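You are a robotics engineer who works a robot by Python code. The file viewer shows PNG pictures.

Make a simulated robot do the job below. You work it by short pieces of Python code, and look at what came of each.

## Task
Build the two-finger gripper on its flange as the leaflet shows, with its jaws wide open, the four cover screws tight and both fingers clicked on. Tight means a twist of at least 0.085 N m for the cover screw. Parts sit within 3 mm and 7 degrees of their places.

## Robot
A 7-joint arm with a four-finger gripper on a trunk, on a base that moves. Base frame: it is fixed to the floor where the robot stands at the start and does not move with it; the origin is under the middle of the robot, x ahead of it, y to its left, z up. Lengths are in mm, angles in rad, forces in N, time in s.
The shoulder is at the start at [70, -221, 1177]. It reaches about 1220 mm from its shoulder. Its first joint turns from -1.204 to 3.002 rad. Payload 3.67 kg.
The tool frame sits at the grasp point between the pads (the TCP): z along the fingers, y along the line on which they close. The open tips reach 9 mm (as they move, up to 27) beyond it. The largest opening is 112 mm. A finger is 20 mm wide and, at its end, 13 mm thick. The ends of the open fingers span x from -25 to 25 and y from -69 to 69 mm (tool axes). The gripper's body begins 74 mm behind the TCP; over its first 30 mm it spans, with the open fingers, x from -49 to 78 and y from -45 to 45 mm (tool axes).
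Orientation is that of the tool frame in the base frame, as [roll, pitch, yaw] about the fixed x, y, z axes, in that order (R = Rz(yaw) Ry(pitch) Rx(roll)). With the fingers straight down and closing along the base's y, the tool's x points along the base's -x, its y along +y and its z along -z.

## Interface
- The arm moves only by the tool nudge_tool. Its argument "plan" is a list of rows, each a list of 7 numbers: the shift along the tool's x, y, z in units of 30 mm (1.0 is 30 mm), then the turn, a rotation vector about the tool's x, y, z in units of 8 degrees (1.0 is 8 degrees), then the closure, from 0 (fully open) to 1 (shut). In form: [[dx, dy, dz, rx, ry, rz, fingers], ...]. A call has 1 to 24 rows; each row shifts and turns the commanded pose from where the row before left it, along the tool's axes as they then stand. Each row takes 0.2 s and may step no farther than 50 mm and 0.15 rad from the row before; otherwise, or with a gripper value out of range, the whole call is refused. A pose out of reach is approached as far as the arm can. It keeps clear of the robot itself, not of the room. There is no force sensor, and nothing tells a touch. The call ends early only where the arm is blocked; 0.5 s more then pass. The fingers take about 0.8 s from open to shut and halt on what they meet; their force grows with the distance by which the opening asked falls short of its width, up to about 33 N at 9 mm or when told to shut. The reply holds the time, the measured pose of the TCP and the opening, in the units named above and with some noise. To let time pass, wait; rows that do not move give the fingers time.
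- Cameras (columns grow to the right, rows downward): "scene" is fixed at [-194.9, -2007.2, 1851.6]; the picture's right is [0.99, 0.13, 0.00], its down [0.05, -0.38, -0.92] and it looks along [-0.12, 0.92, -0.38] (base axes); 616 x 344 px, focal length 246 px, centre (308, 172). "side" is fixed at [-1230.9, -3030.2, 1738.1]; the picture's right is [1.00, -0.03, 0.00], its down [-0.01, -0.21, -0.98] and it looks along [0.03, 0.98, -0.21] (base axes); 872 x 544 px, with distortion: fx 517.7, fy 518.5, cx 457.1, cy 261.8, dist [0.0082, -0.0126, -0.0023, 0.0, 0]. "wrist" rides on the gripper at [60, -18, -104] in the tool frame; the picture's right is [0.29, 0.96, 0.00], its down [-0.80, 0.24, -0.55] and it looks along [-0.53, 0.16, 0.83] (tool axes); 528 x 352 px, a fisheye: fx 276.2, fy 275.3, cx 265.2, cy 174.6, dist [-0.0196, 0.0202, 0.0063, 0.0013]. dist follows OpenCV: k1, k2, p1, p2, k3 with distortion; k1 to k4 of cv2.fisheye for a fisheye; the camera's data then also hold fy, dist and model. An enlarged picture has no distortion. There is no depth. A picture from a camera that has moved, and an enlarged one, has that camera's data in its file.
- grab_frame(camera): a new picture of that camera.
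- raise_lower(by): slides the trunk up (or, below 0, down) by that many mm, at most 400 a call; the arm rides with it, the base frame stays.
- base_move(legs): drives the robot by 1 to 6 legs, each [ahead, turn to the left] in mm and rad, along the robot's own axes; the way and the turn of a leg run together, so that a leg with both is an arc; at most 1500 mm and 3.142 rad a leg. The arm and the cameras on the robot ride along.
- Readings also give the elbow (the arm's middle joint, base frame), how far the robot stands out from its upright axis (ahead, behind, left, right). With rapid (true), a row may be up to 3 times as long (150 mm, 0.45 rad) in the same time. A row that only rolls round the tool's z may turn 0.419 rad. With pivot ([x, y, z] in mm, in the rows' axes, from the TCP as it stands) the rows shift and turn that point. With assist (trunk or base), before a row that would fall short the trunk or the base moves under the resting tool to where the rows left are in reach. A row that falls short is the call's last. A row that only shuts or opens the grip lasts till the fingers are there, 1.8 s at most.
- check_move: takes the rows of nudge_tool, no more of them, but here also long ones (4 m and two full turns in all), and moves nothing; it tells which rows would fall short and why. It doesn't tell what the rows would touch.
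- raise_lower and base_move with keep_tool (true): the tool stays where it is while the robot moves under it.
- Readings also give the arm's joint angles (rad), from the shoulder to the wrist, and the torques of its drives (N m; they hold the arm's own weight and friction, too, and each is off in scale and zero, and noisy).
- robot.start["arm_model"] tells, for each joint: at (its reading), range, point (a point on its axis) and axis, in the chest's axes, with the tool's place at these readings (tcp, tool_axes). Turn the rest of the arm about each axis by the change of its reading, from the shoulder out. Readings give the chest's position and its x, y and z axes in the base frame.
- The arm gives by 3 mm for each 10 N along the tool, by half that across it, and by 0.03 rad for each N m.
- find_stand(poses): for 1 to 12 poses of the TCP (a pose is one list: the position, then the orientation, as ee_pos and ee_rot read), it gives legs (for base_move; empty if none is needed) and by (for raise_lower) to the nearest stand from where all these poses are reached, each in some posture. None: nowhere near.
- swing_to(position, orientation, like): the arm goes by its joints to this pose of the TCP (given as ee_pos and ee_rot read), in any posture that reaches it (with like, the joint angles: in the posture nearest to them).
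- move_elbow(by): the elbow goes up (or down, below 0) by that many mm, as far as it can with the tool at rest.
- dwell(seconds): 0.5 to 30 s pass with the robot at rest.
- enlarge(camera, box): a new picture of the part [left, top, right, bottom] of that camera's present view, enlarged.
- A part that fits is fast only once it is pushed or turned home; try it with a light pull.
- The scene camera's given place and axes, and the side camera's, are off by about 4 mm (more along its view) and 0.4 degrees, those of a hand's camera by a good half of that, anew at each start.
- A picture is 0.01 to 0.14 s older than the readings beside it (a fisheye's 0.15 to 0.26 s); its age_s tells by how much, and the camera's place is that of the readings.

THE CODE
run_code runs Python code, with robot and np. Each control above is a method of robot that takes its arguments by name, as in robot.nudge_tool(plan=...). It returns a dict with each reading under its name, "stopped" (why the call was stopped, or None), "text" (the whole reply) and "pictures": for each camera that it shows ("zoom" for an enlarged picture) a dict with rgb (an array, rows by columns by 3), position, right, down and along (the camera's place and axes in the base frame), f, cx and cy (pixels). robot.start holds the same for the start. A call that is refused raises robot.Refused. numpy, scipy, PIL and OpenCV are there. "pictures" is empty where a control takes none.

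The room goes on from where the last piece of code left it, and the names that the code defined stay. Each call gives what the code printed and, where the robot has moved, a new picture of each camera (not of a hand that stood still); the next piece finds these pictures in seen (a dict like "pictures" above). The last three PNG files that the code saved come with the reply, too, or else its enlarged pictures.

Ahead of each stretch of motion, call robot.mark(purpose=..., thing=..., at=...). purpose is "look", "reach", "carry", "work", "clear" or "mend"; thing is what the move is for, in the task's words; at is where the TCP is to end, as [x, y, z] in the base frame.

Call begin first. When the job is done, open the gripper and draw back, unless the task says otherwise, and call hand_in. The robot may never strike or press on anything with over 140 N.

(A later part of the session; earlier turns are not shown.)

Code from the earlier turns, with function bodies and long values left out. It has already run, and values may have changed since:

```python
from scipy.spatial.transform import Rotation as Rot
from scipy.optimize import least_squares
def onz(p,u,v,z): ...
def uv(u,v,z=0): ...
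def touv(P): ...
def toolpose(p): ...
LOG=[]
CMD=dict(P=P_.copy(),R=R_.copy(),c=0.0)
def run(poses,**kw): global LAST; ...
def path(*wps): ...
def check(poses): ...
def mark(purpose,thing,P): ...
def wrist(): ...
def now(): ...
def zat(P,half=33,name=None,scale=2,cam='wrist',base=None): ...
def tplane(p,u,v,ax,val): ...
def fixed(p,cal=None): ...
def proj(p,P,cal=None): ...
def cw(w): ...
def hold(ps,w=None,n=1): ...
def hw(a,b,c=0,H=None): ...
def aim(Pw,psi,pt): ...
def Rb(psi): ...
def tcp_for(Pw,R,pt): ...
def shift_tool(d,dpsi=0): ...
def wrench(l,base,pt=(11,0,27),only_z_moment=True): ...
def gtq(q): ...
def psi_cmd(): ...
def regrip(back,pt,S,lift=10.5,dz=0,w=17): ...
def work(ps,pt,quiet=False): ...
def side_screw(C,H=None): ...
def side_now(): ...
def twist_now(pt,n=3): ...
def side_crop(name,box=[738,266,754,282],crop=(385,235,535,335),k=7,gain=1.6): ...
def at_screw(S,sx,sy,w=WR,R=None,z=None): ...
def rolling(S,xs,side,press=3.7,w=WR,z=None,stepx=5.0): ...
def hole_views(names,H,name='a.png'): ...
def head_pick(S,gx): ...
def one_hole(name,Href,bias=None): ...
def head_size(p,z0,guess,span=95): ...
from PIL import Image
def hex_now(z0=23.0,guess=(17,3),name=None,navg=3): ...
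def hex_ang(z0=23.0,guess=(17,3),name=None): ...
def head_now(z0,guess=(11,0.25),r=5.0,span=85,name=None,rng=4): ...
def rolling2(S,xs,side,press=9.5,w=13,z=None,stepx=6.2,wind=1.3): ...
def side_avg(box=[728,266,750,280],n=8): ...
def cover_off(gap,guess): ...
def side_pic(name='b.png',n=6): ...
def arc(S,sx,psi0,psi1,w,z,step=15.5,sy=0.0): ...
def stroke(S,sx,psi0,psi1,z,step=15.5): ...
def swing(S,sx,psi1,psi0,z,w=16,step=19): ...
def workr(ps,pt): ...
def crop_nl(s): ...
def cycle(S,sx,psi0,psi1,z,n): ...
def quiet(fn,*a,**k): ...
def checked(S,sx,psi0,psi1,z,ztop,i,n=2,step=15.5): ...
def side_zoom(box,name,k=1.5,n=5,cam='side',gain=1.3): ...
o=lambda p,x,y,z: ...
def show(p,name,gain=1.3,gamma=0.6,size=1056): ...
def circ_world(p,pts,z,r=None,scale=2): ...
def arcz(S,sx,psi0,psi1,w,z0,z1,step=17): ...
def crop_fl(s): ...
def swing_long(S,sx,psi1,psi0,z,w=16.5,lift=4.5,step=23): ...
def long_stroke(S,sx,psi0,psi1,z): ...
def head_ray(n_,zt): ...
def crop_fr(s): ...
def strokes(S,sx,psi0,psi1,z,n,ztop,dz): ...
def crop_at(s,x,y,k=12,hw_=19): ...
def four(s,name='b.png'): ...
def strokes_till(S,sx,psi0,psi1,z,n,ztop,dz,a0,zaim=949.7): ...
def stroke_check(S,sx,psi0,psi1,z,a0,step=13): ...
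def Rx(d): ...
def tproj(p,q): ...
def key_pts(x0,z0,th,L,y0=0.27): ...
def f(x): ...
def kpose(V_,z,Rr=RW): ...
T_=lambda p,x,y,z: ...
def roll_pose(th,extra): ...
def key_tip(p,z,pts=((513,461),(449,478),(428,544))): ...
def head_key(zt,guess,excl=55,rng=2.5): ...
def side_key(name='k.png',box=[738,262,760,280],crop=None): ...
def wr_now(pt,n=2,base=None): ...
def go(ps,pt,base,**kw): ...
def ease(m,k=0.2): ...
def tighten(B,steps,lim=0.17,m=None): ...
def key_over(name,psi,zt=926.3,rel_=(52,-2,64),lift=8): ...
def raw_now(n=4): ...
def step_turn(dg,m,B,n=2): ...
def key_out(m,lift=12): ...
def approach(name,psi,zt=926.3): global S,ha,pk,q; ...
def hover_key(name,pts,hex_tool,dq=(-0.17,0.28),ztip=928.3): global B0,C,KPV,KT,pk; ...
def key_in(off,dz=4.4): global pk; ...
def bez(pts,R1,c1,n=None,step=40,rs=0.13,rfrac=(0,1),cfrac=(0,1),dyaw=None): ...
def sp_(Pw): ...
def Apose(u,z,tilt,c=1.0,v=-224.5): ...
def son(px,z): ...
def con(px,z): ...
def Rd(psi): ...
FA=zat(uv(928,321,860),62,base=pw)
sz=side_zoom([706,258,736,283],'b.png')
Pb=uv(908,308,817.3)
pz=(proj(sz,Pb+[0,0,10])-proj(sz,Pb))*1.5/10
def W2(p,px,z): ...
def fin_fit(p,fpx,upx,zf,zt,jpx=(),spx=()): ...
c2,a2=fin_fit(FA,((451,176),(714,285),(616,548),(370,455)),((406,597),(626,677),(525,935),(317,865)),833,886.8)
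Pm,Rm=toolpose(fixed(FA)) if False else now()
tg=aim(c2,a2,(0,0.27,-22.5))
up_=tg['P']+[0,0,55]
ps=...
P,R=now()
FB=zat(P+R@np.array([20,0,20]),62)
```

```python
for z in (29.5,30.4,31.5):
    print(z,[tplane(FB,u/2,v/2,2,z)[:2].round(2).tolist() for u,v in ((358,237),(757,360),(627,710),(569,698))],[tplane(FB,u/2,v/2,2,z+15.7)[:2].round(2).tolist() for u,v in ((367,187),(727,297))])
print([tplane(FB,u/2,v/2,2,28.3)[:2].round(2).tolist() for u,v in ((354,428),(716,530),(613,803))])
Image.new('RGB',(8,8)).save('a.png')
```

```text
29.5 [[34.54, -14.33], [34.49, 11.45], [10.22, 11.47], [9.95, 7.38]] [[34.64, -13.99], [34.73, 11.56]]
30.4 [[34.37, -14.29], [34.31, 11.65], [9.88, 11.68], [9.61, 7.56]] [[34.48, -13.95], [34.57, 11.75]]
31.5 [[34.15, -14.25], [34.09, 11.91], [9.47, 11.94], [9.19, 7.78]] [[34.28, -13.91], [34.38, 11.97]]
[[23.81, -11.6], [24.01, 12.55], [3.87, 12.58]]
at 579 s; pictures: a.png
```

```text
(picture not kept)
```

```python
t1=shift_tool([-1.5,-1.65,1.7])
ps=[(t1['P']+[0,0,0.8],t1['R'],CMD['c']),(t1['P'],t1['R'],CMD['c']),(t1['P'],t1['R'],cw(17)),(t1['P'],t1['R'],1.0)]
quiet(run,hold(ps,n=1))
P,R=now();FB=zat(P+R@np.array([20,0,20]),62);show(FB,'a.png')
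side_zoom([706,258,736,283],'b.png');Image.open('b.png').crop((500,370,800,650)).resize((1200,1120),Image.BICUBIC).save('b.png')
```

```text
t 580.5 cam-tcp [935.97 318.61 863.64] yaw 26.82 err [-0.86  2.77  3.36] rot err(deg) [-0.1   0.22 -0.38] ee-cam [-1.16  0.64  0.16] w 18.0 stopped None
at 581 s; pictures: scene, wrist, side, a.png, b.png
```

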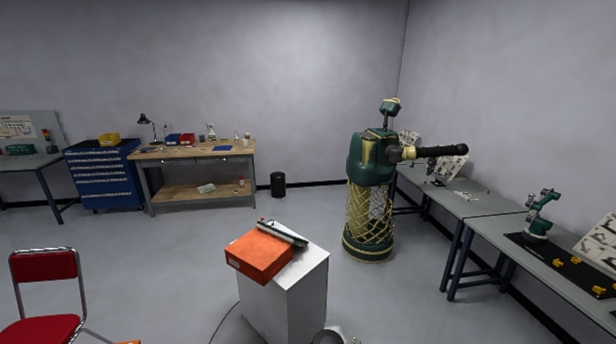

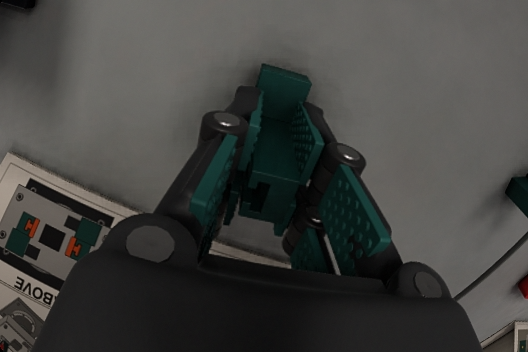

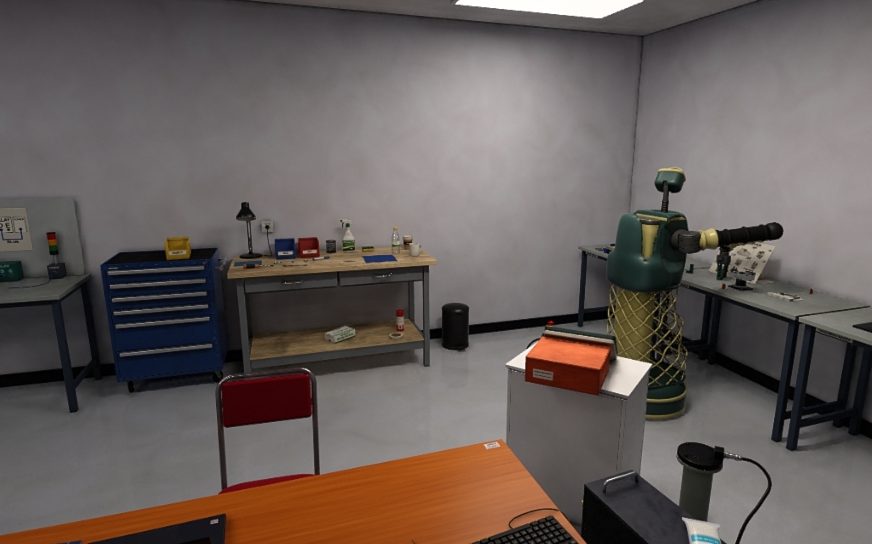

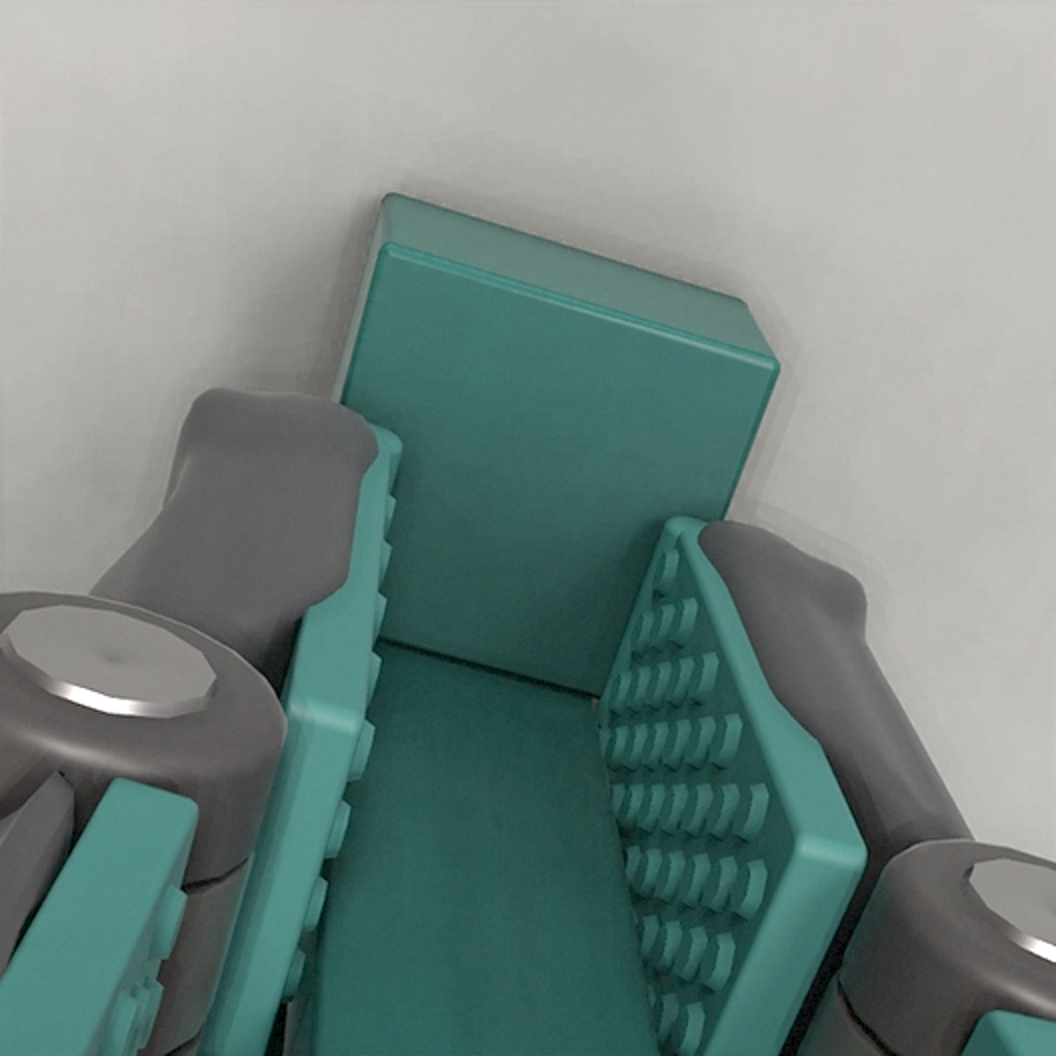

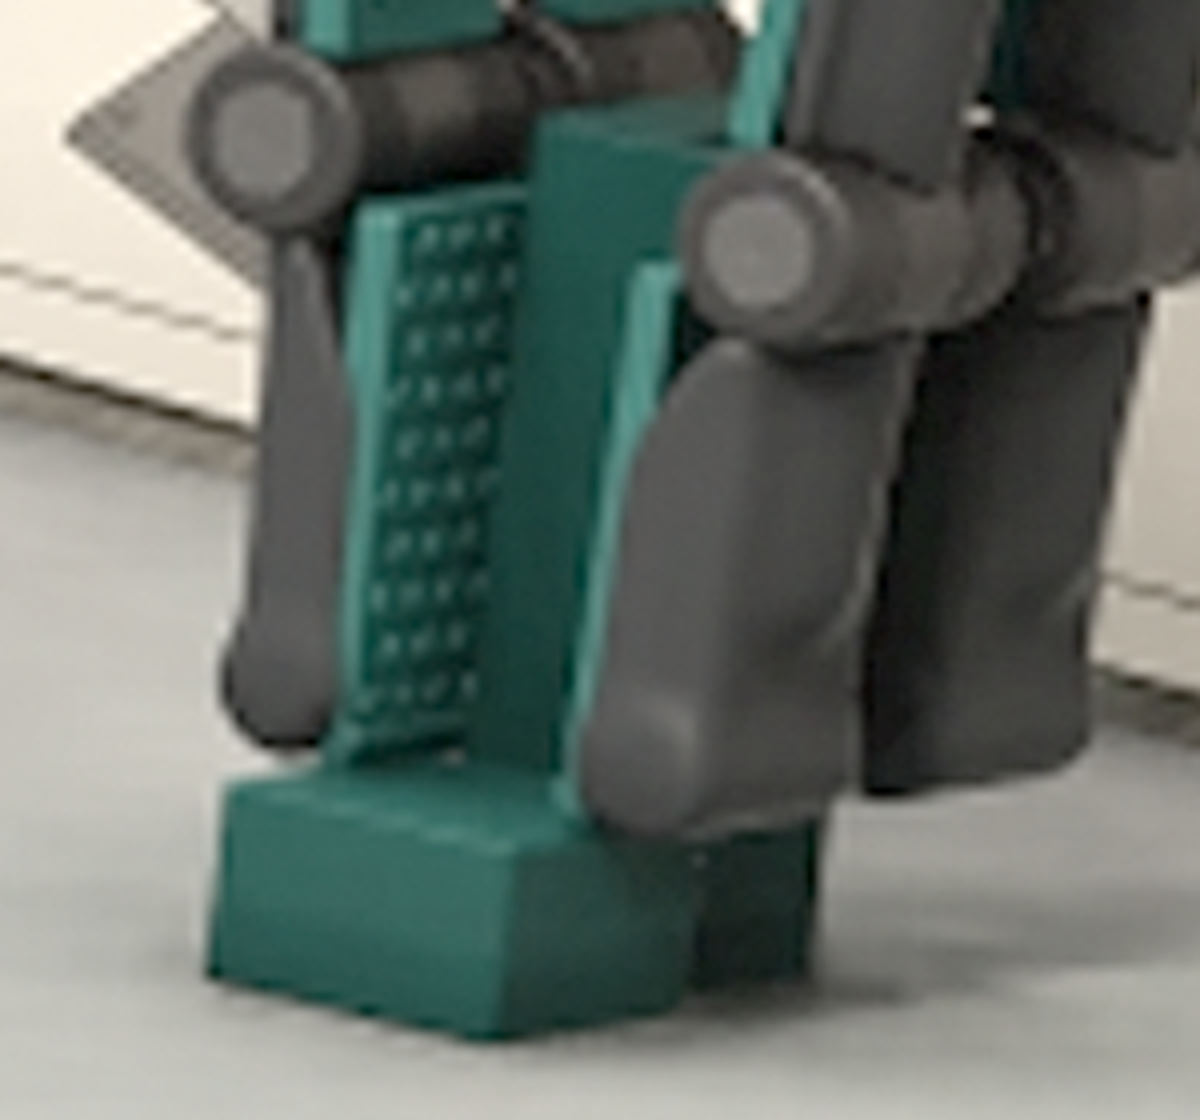

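```python
for l in LOG[-3:]:
    F,M,_=wrench(l,gtq(l['q']),(0,0,28));print(l['t'],F.round(1),round(M,3))
for z in (28.5,29.5,30.5):
    print(z,[tplane(FB,u/2,v/2,2,z)[:2].round(2).tolist() for u,v in ((385,243),(781,362),(598,697),(380,640))],[tplane(FB,u/2,v/2,2,z+15.7)[:2].round(2).tolist() for u,v in ((387,192),(745,298))])
FC=zat(P+R@np.array([0,0,-24]),45);show(FC,'a.png')
```

```text
576.6 [-0.4  0.2  0.1] -0.049
579.2 [-0.5 -0.5 -0.9] -0.039
580.5 [ 0.6 -0.3 -3.7] 0.014
28.5 [[34.87, -12.72], [34.98, 12.68], [10.95, 9.04], [10.75, -6.21]] [[34.88, -12.67], [35.18, 12.55]]
29.5 [[34.67, -12.67], [34.79, 12.93], [10.57, 9.26], [10.37, -6.11]] [[34.71, -12.62], [35.01, 12.77]]
30.5 [[34.47, -12.62], [34.59, 13.17], [10.19, 9.47], [9.99, -6.01]] [[34.53, -12.58], [34.84, 12.98]]
at 581 s; pictures: a.png
```

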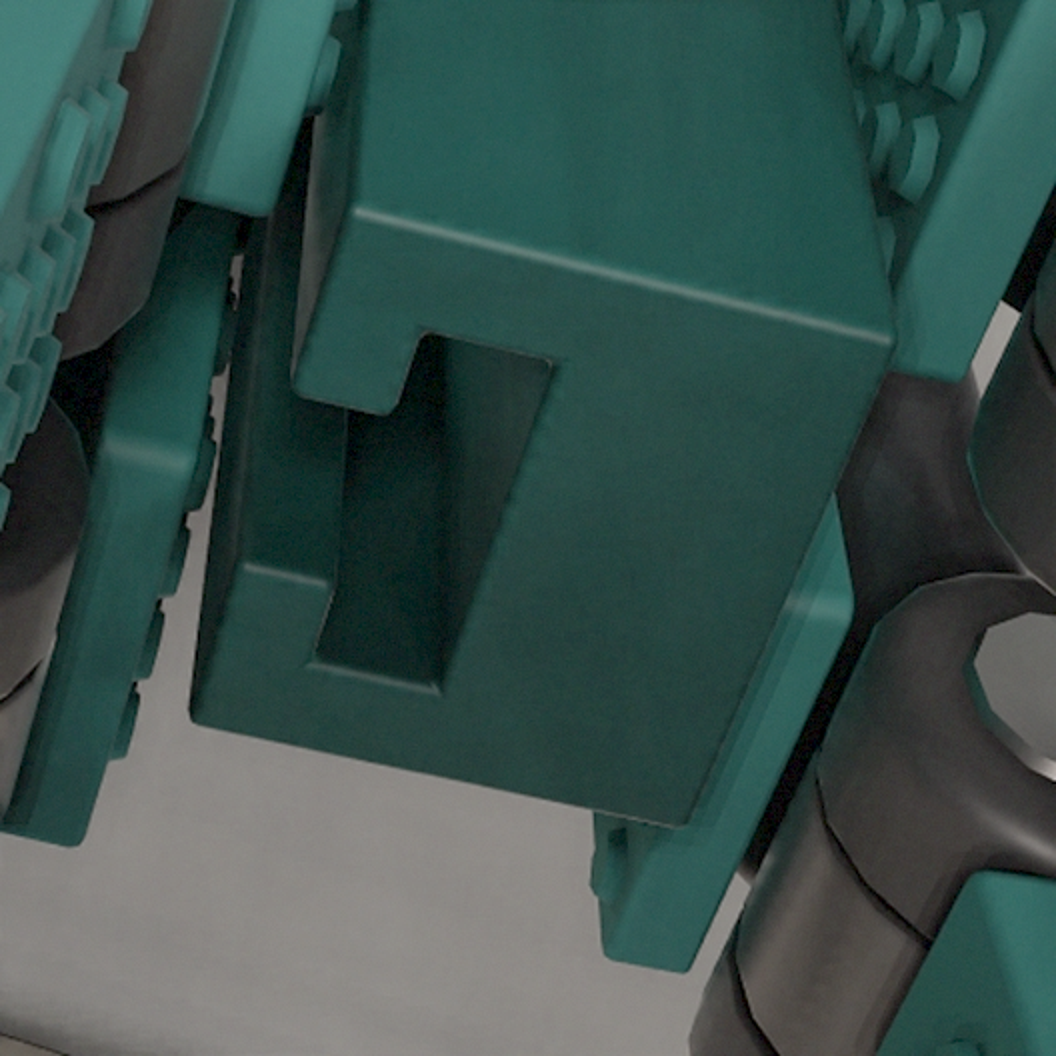

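```python
def tfit(obs,x0,tilt=0.5,verbose=True):
    """obs: (pic,(u,v) at scale 2,(X,Y,Z) in axes parallel to the tool's); origin and turn in the tool frame"""
    def f(x):
        Ro=Rot.from_rotvec(np.radians(x[3:6])).as_matrix();res=[]
        for p,q_,X in obs:
            Pp,Rp=toolpose(p);res+=list((proj(p,Pp+Rp@(x[:3]+Ro@np.array(X,float)))-np.array(q_)/2)*130/p['f'])
        return np.r_[res,x[3:5]*tilt]
    s=least_squares(f,[*x0,0,0,0])
    if verbose: print('origin',s.x[:3].round(2),'rot',s.x[3:].round(2),'res',np.hypot(*s.fun[:2*len(obs)].reshape(-1,2).T).round(2))
    return s.x
def fin_obs(FB,FC,fpx,upx,hw_=13.0,xf=36.0):
    o=[(FB,fpx[0],(xf,-hw_,0)),(FB,fpx[1],(xf,hw_,0)),(FB,fpx[2],(xf,-hw_,15.7)),(FB,fpx[3],(xf,hw_,15.7))]
    o+=[(FC,p,(X,Y,-53.9)) for p,(X,Y) in zip(upx,((11,-9),(11,9),(-11,9),(-11,-9)))];return o
for xf in (35.5,36): 
    xh=tfit(fin_obs(FB,FC,((385,243),(781,362),(387,192),(745,298)),((353,208),(895,341),(688,828),(188,718)),xf=xf),(0,0,29),tilt=0.02)
Image.new('RGB',(8,8)).save('a.png')
```

```text
origin [-1.07  0.43 31.32] rot [-0.18  0.55 -0.23] res [0.12 0.03 0.13 0.26 0.15 0.15 0.19 0.13]
origin [-1.61  0.49 31.58] rot [-0.18  0.2  -0.21] res [0.11 0.04 0.08 0.25 0.12 0.1  0.19 0.18]
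at 581 s; pictures: a.png
```

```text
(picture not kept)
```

```python
Rn=Rb(-0.7+0.3);Sd=hw(-24.3,38,0);Sd[2]=929.8
Ph=tcp_for(Sd,Rn,(47,0.3,52))-uv(-1.0,2.6,1.0)
mark('carry','first finger onto the near stud',tcp_for(Sd,Rn,(22.3,0.3,37)))
ps=[(CMD['P']+[0,0,6],CMD['R'],1.0)]
Pk=CMD['P'].copy();CMD['P']=ps[0][0]
ps+=bez([uv(937,316,1000),uv(905,190,1020),Ph],Rn,1.0,step=32,rfrac=(0.15,0.9));CMD['P']=Pk
for P,R,c in ps: print(touv(P))
check(ps)
quiet(run,hold(ps,n=2))
B0=wr_now((22,0,40),1)
P,R=now();FD=zat(P+R@np.array([40,0,45]),42);show(FD,'a.png')
side_pic('b.png')
```

```text
[936.83 315.84 866.28]
[936.7  315.26 881.86]
[935.39 309.99 912.54]
[932.43 298.18 941.18]
[927.73 279.41 965.52]
[921.57 254.81 983.53]
[914.53 226.53 994.46]
[907.13 196.56 998.58]
[899.75 166.38 996.31]
[892.77 137.29 987.67]
[889.56 123.67 980.8 ]
every row is in reach
t 583.2 cam-tcp [887.71 125.43 981.38] yaw 17.49 err [-1.86  1.76  0.58] rot err(deg) [-0.19 -0.22 -0.11] ee-cam [0.94 1.27 1.32] w 18.0 stopped None
   F [-0.2 -0.   0.5] twist -0.015
at 584 s; pictures: scene, wrist, side, a.png, b.png
```

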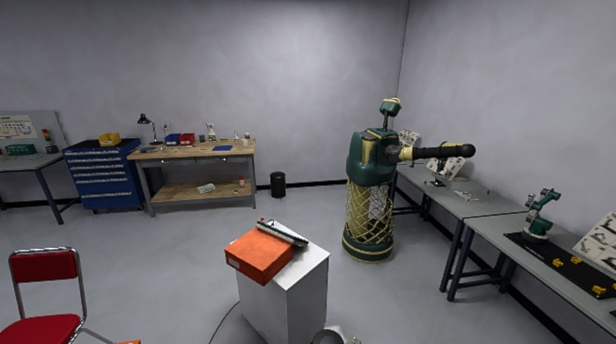

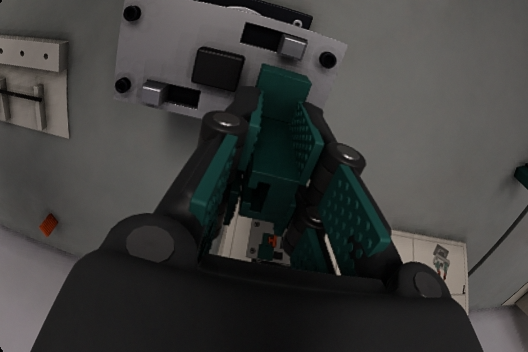

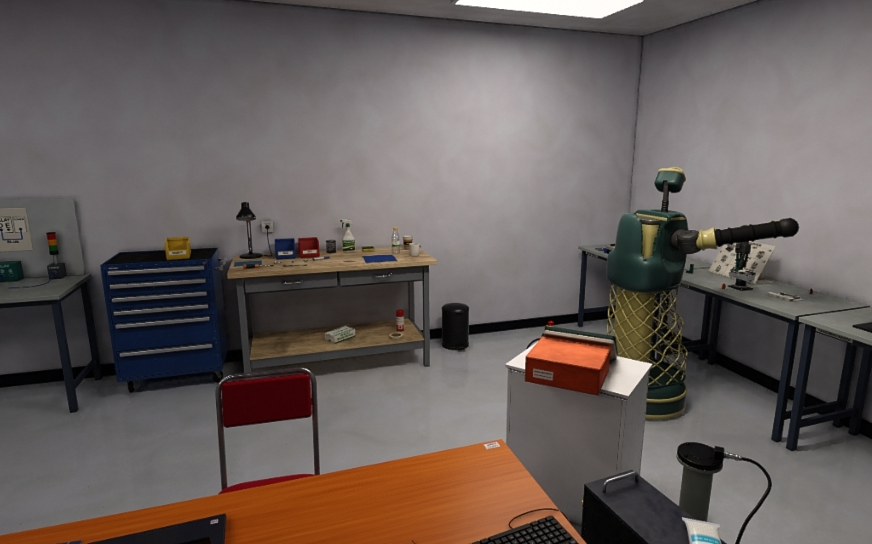

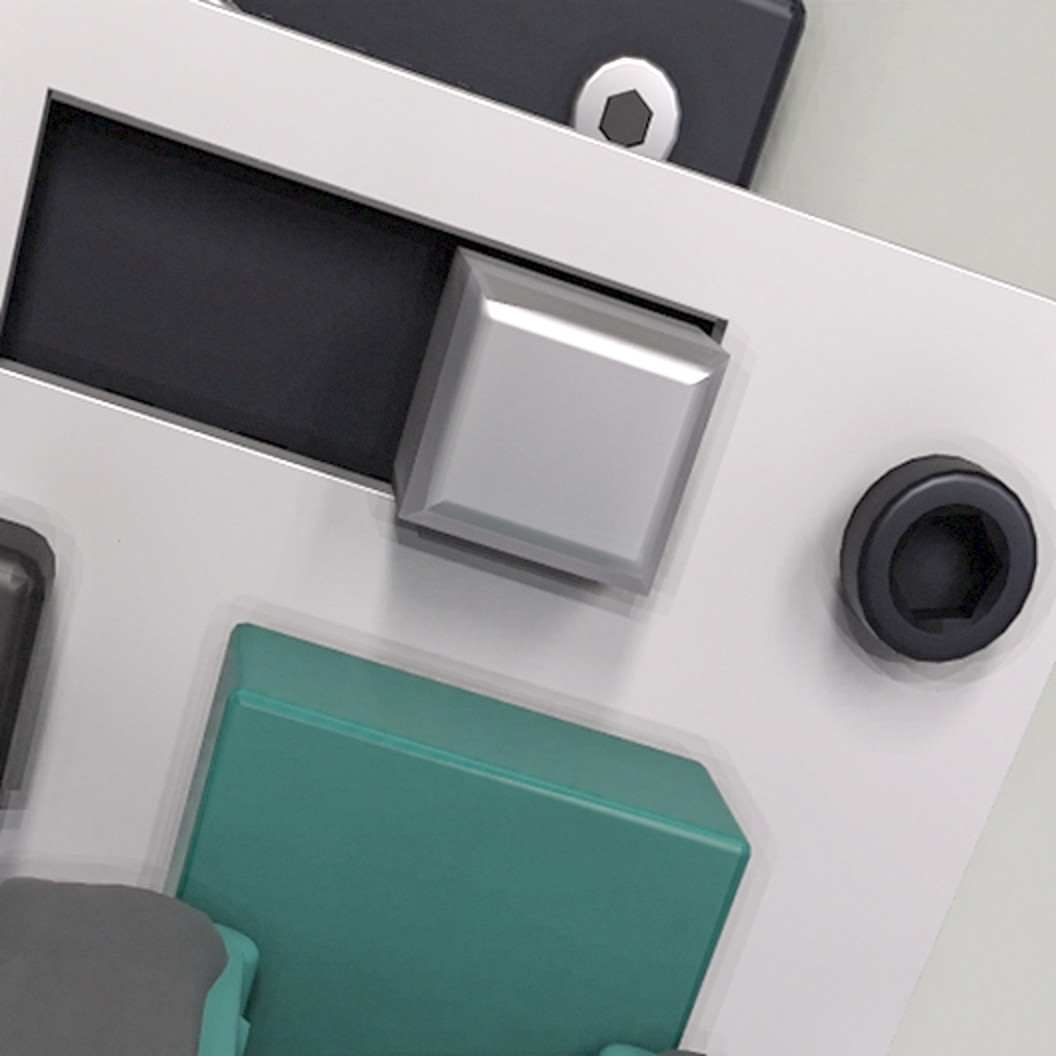

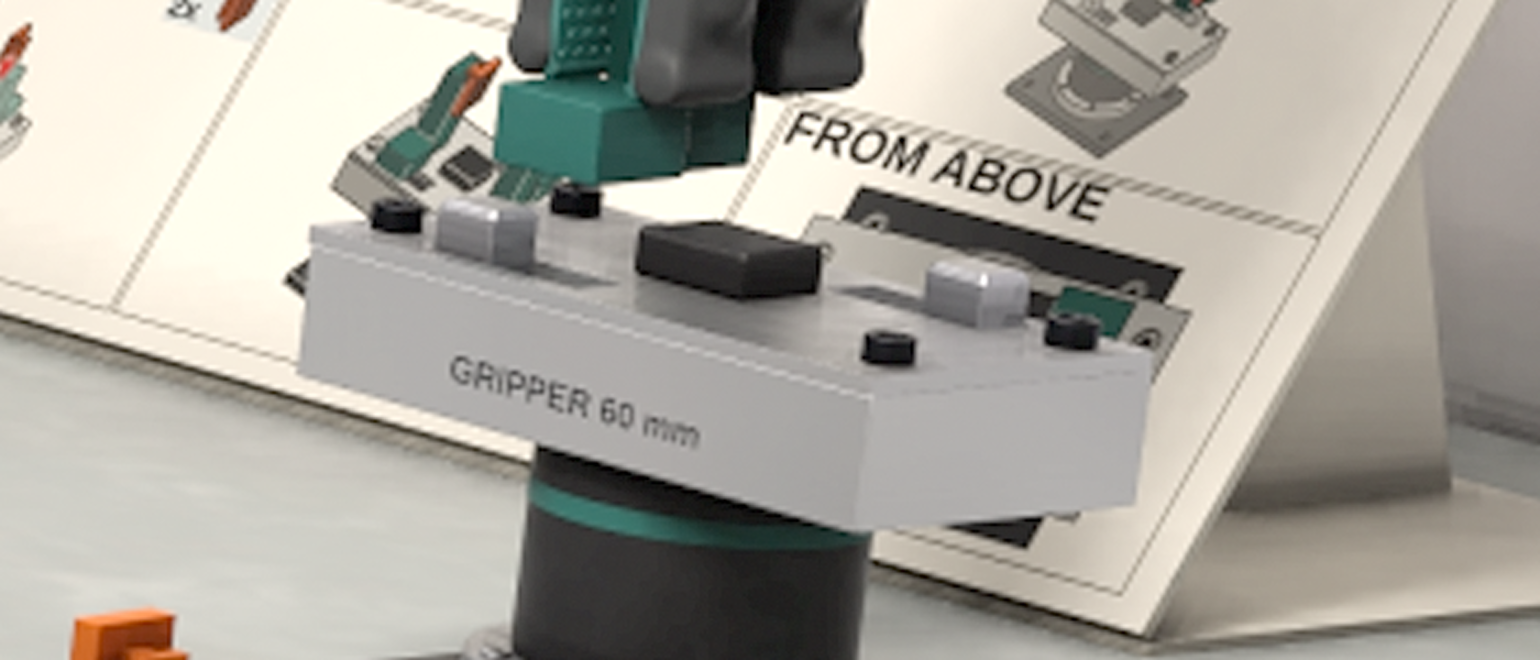

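```python
def T2(p,px,z): return tplane(p,px[0]/2,px[1]/2,2,z)
def quad(pts):
    pts=np.array(pts);ey=pts[1]+pts[2]-pts[0]-pts[3];ex=pts[0]+pts[1]-pts[2]-pts[3]
    return pts.mean(0),np.linalg.norm(ex)/2,np.linalg.norm(ey)/2,np.degrees(np.arctan2(ex[1],ex[0])),np.degrees(np.arctan2(-ey[0],ey[1]))
P,R=now();zs=P[2]-929.8;print('stud top z',zs)
st=quad([T2(FD,px,zs+1.7) for px in ((467,275),(730,353),(648,593),(402,518))]);print(st)
print(quad([T2(FD,px,zs) for px in ((487,318),(690,385),(630,556),(440,500))]))
for zf in (29.5,31):
    fb=[T2(FD,px,zf+15.7) for px in ((237,622),(704,762))];ftp=[T2(FD,px,zf) for px in ((234,689),(752,848))]
    print(zf,np.round(fb,2).tolist(),np.round(ftp,2).tolist())
ce=[T2(FD,px,zs+9.7) for px in ((232,8),(1056,300),(49,88),(728,320))];print('cover edge',np.round(ce,2),np.degrees(np.arctan2(-(ce[1]-ce[0])[0],(ce[1]-ce[0])[1])))
Image.new('RGB',(8,8)).save('a.png')
```

```text
stud top z 51.78101459453751
(array([46.59,  1.49, 53.48]), np.float64(11.766538166809893), np.float64(13.930985336543609), np.float64(-0.6877740323914697), np.float64(-1.231714195797741))
(array([46.58,  1.32, 51.78]), np.float64(8.515499793485915), np.float64(10.685517050796518), np.float64(-0.7419833898327872), np.float64(-0.6821531092652083))
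29.5 [[34.72, -12.68, 45.2], [34.94, 12.71, 45.2]] [[34.66, -12.73, 29.5], [34.63, 12.97, 29.5]]
31 [[34.45, -12.61, 46.7], [34.68, 13.04, 46.7]] [[34.36, -12.66, 31.0], [34.34, 13.33, 31.0]]
cover edge [[ 59.75 -20.14  61.48]
 [ 59.47  25.66  61.48]
 [ 53.81 -28.23  61.48]
 [ 53.7    9.18  61.48]] 0.348756269357999
at 584 s; pictures: a.png
```

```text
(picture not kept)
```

```python
t1=shift_tool([24.25,1.25,3.6])
ps=path(dict(P=t1['P'],R=t1['R'],step=9))
m=go(hold(ps,n=2),(22,0,40),B0)
P,R=now();FE=zat(P+R@np.array([32,-5,50]),52);show(FE,'a.png');print(P[2])
side_pic('b.png');Image.open('b.png').crop((280,40,780,340)).resize((1500,900),Image.BICUBIC).save('b.png')
```

```text
t 585.0 z 978.4 psi -0.5 w 18.0 F [-0.3 -0.1 -0.1] twist 0.036
978.4488794812523
at 585 s; pictures: scene, wrist, side, a.png, b.png
```

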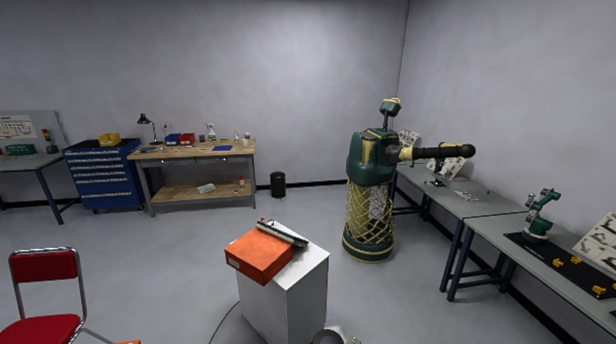

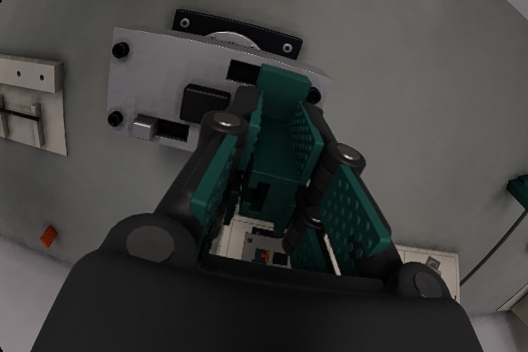

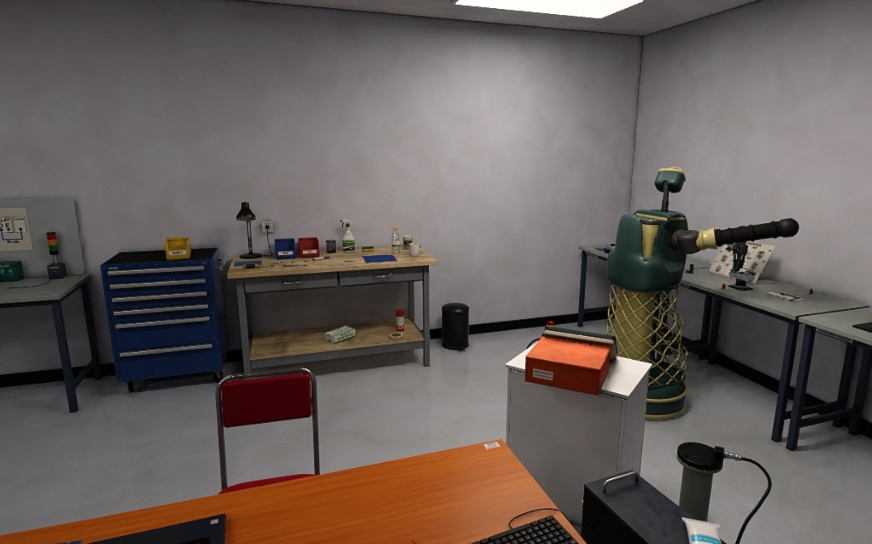

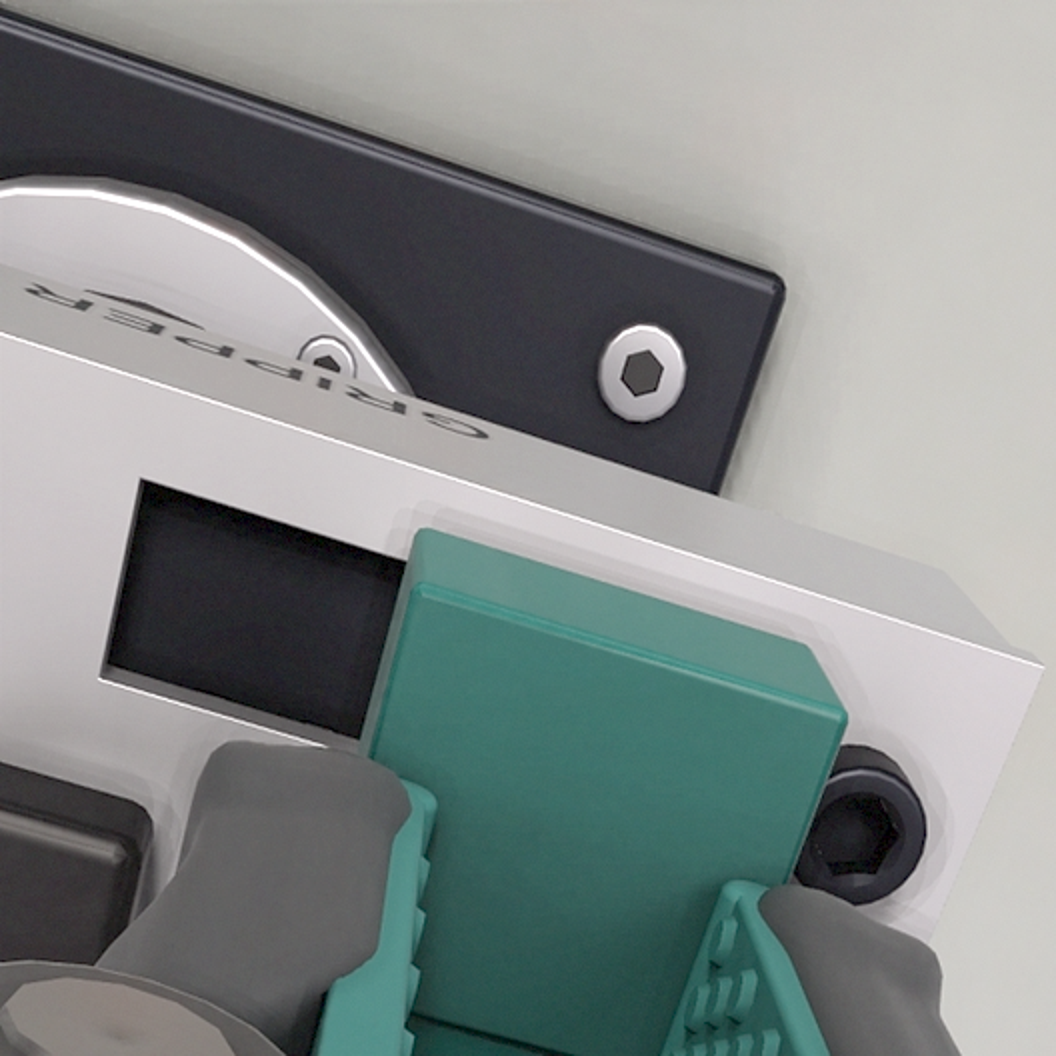

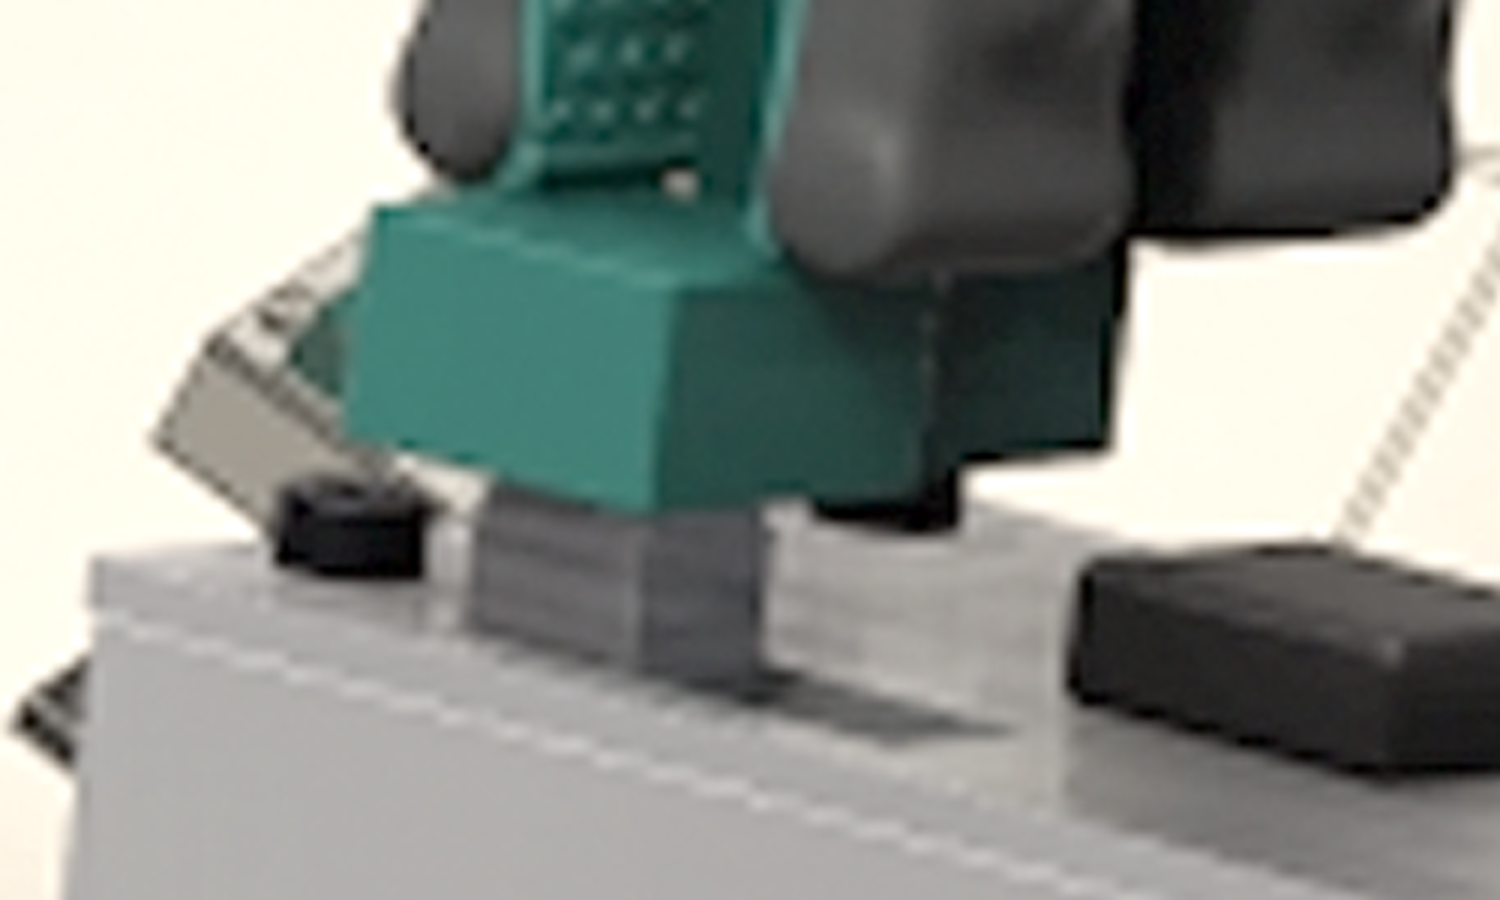

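```python
zc=P[2]-920.1-0.3
ce=[T2(FE,px,zc) for px in ((0,333),(1045,665),(140,478),(100,680))];print(zc,np.round(ce,2),np.degrees(np.arctan2(-(ce[1]-ce[0])[0],(ce[1]-ce[0])[1])))
print('stud now',ce[2][:2]-[7.2,-29.7],'by edge x',(ce[0][0]+ce[1][0])/2-13.0)
print(np.round([T2(FE,px,45.7) for px in ((417,527),(808,644))],2))
Image.new('RGB',(8,8)).save('a.png')
```

```text
58.048879481252314 [[ 36.1  -40.81  58.05]
 [ 35.88  31.6   58.05]
 [ 30.23 -30.48  58.05]
 [ 16.88 -30.44  58.05]] 0.17029415235656747
stud now [23.03 -0.78] by edge x 22.9918854941145
[[ 34.57 -12.75  45.7 ]
 [ 34.81  12.81  45.7 ]]
at 585 s; pictures: a.png
```

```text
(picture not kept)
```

```python
FP=(22,0,40)
t1=shift_tool([0.5,-0.8,0.8])
ps=path(dict(P=t1['P'],R=t1['R']),dict(P=t1['P']-[0,0,6],step=2.0,ease=False))
m=go(hold(ps,n=1),FP,B0)
side_pic('b.png');Image.open('b.png').crop((280,40,780,340)).resize((1500,900),Image.BICUBIC).save('b.png')
```

```text
t 586.1 z 977.8 psi -0.5 w 18.0 F [ -0.1  -0.5 -13.3] twist 0.032
at 586 s; pictures: scene, wrist, side, b.png
```

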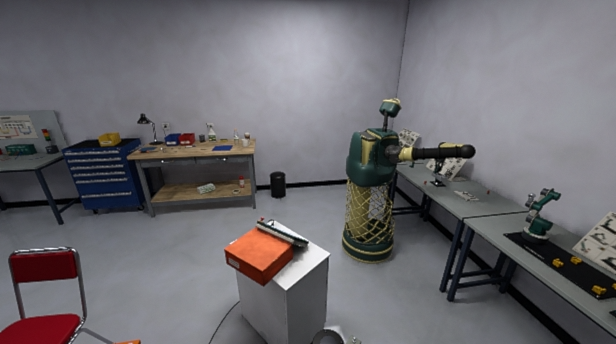

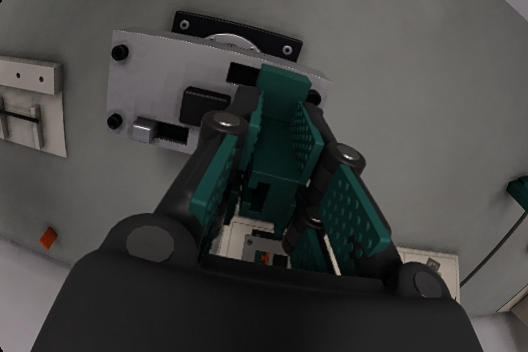

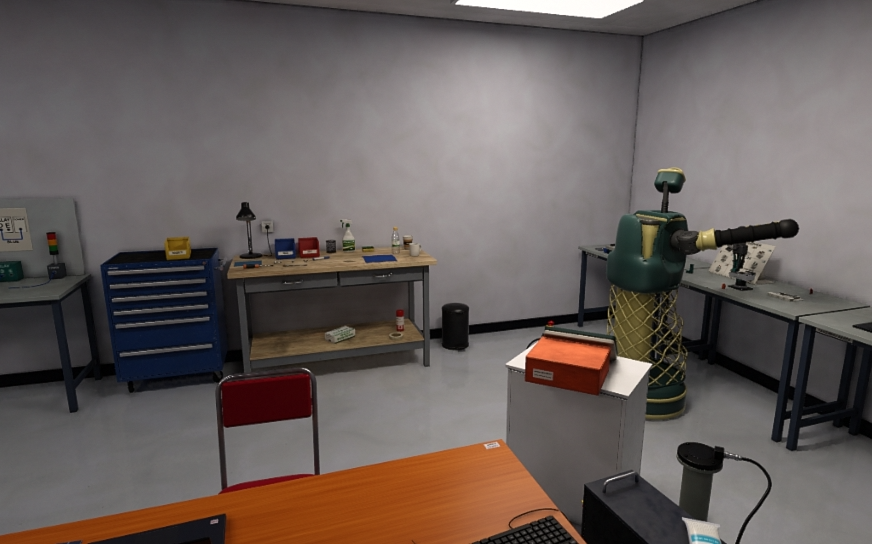

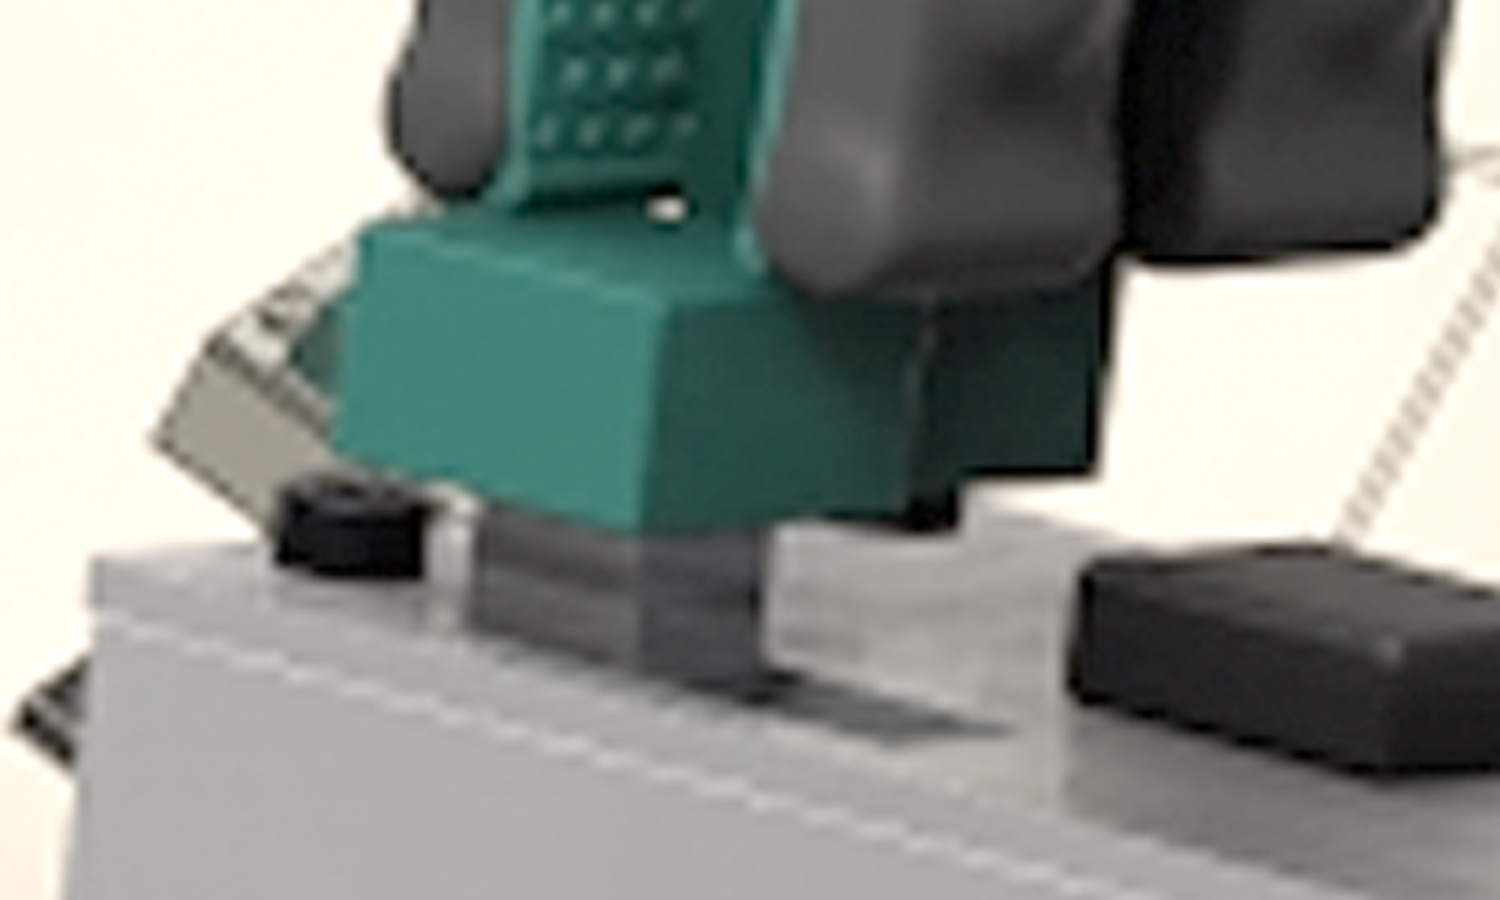

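```python
P,R=now();FE=zat(P+R@np.array([32,-5,50]),52);show(FE,'a.png');print(P[2])
FF=zat(P+R@np.array([34,-17,50]),22);show(FF,'b.png')
FG=zat(P+R@np.array([32,17,50]),22);show(FG,'c.png')
```

```text
977.8344756679114
at 586 s; pictures: a.png, b.png, c.png
```

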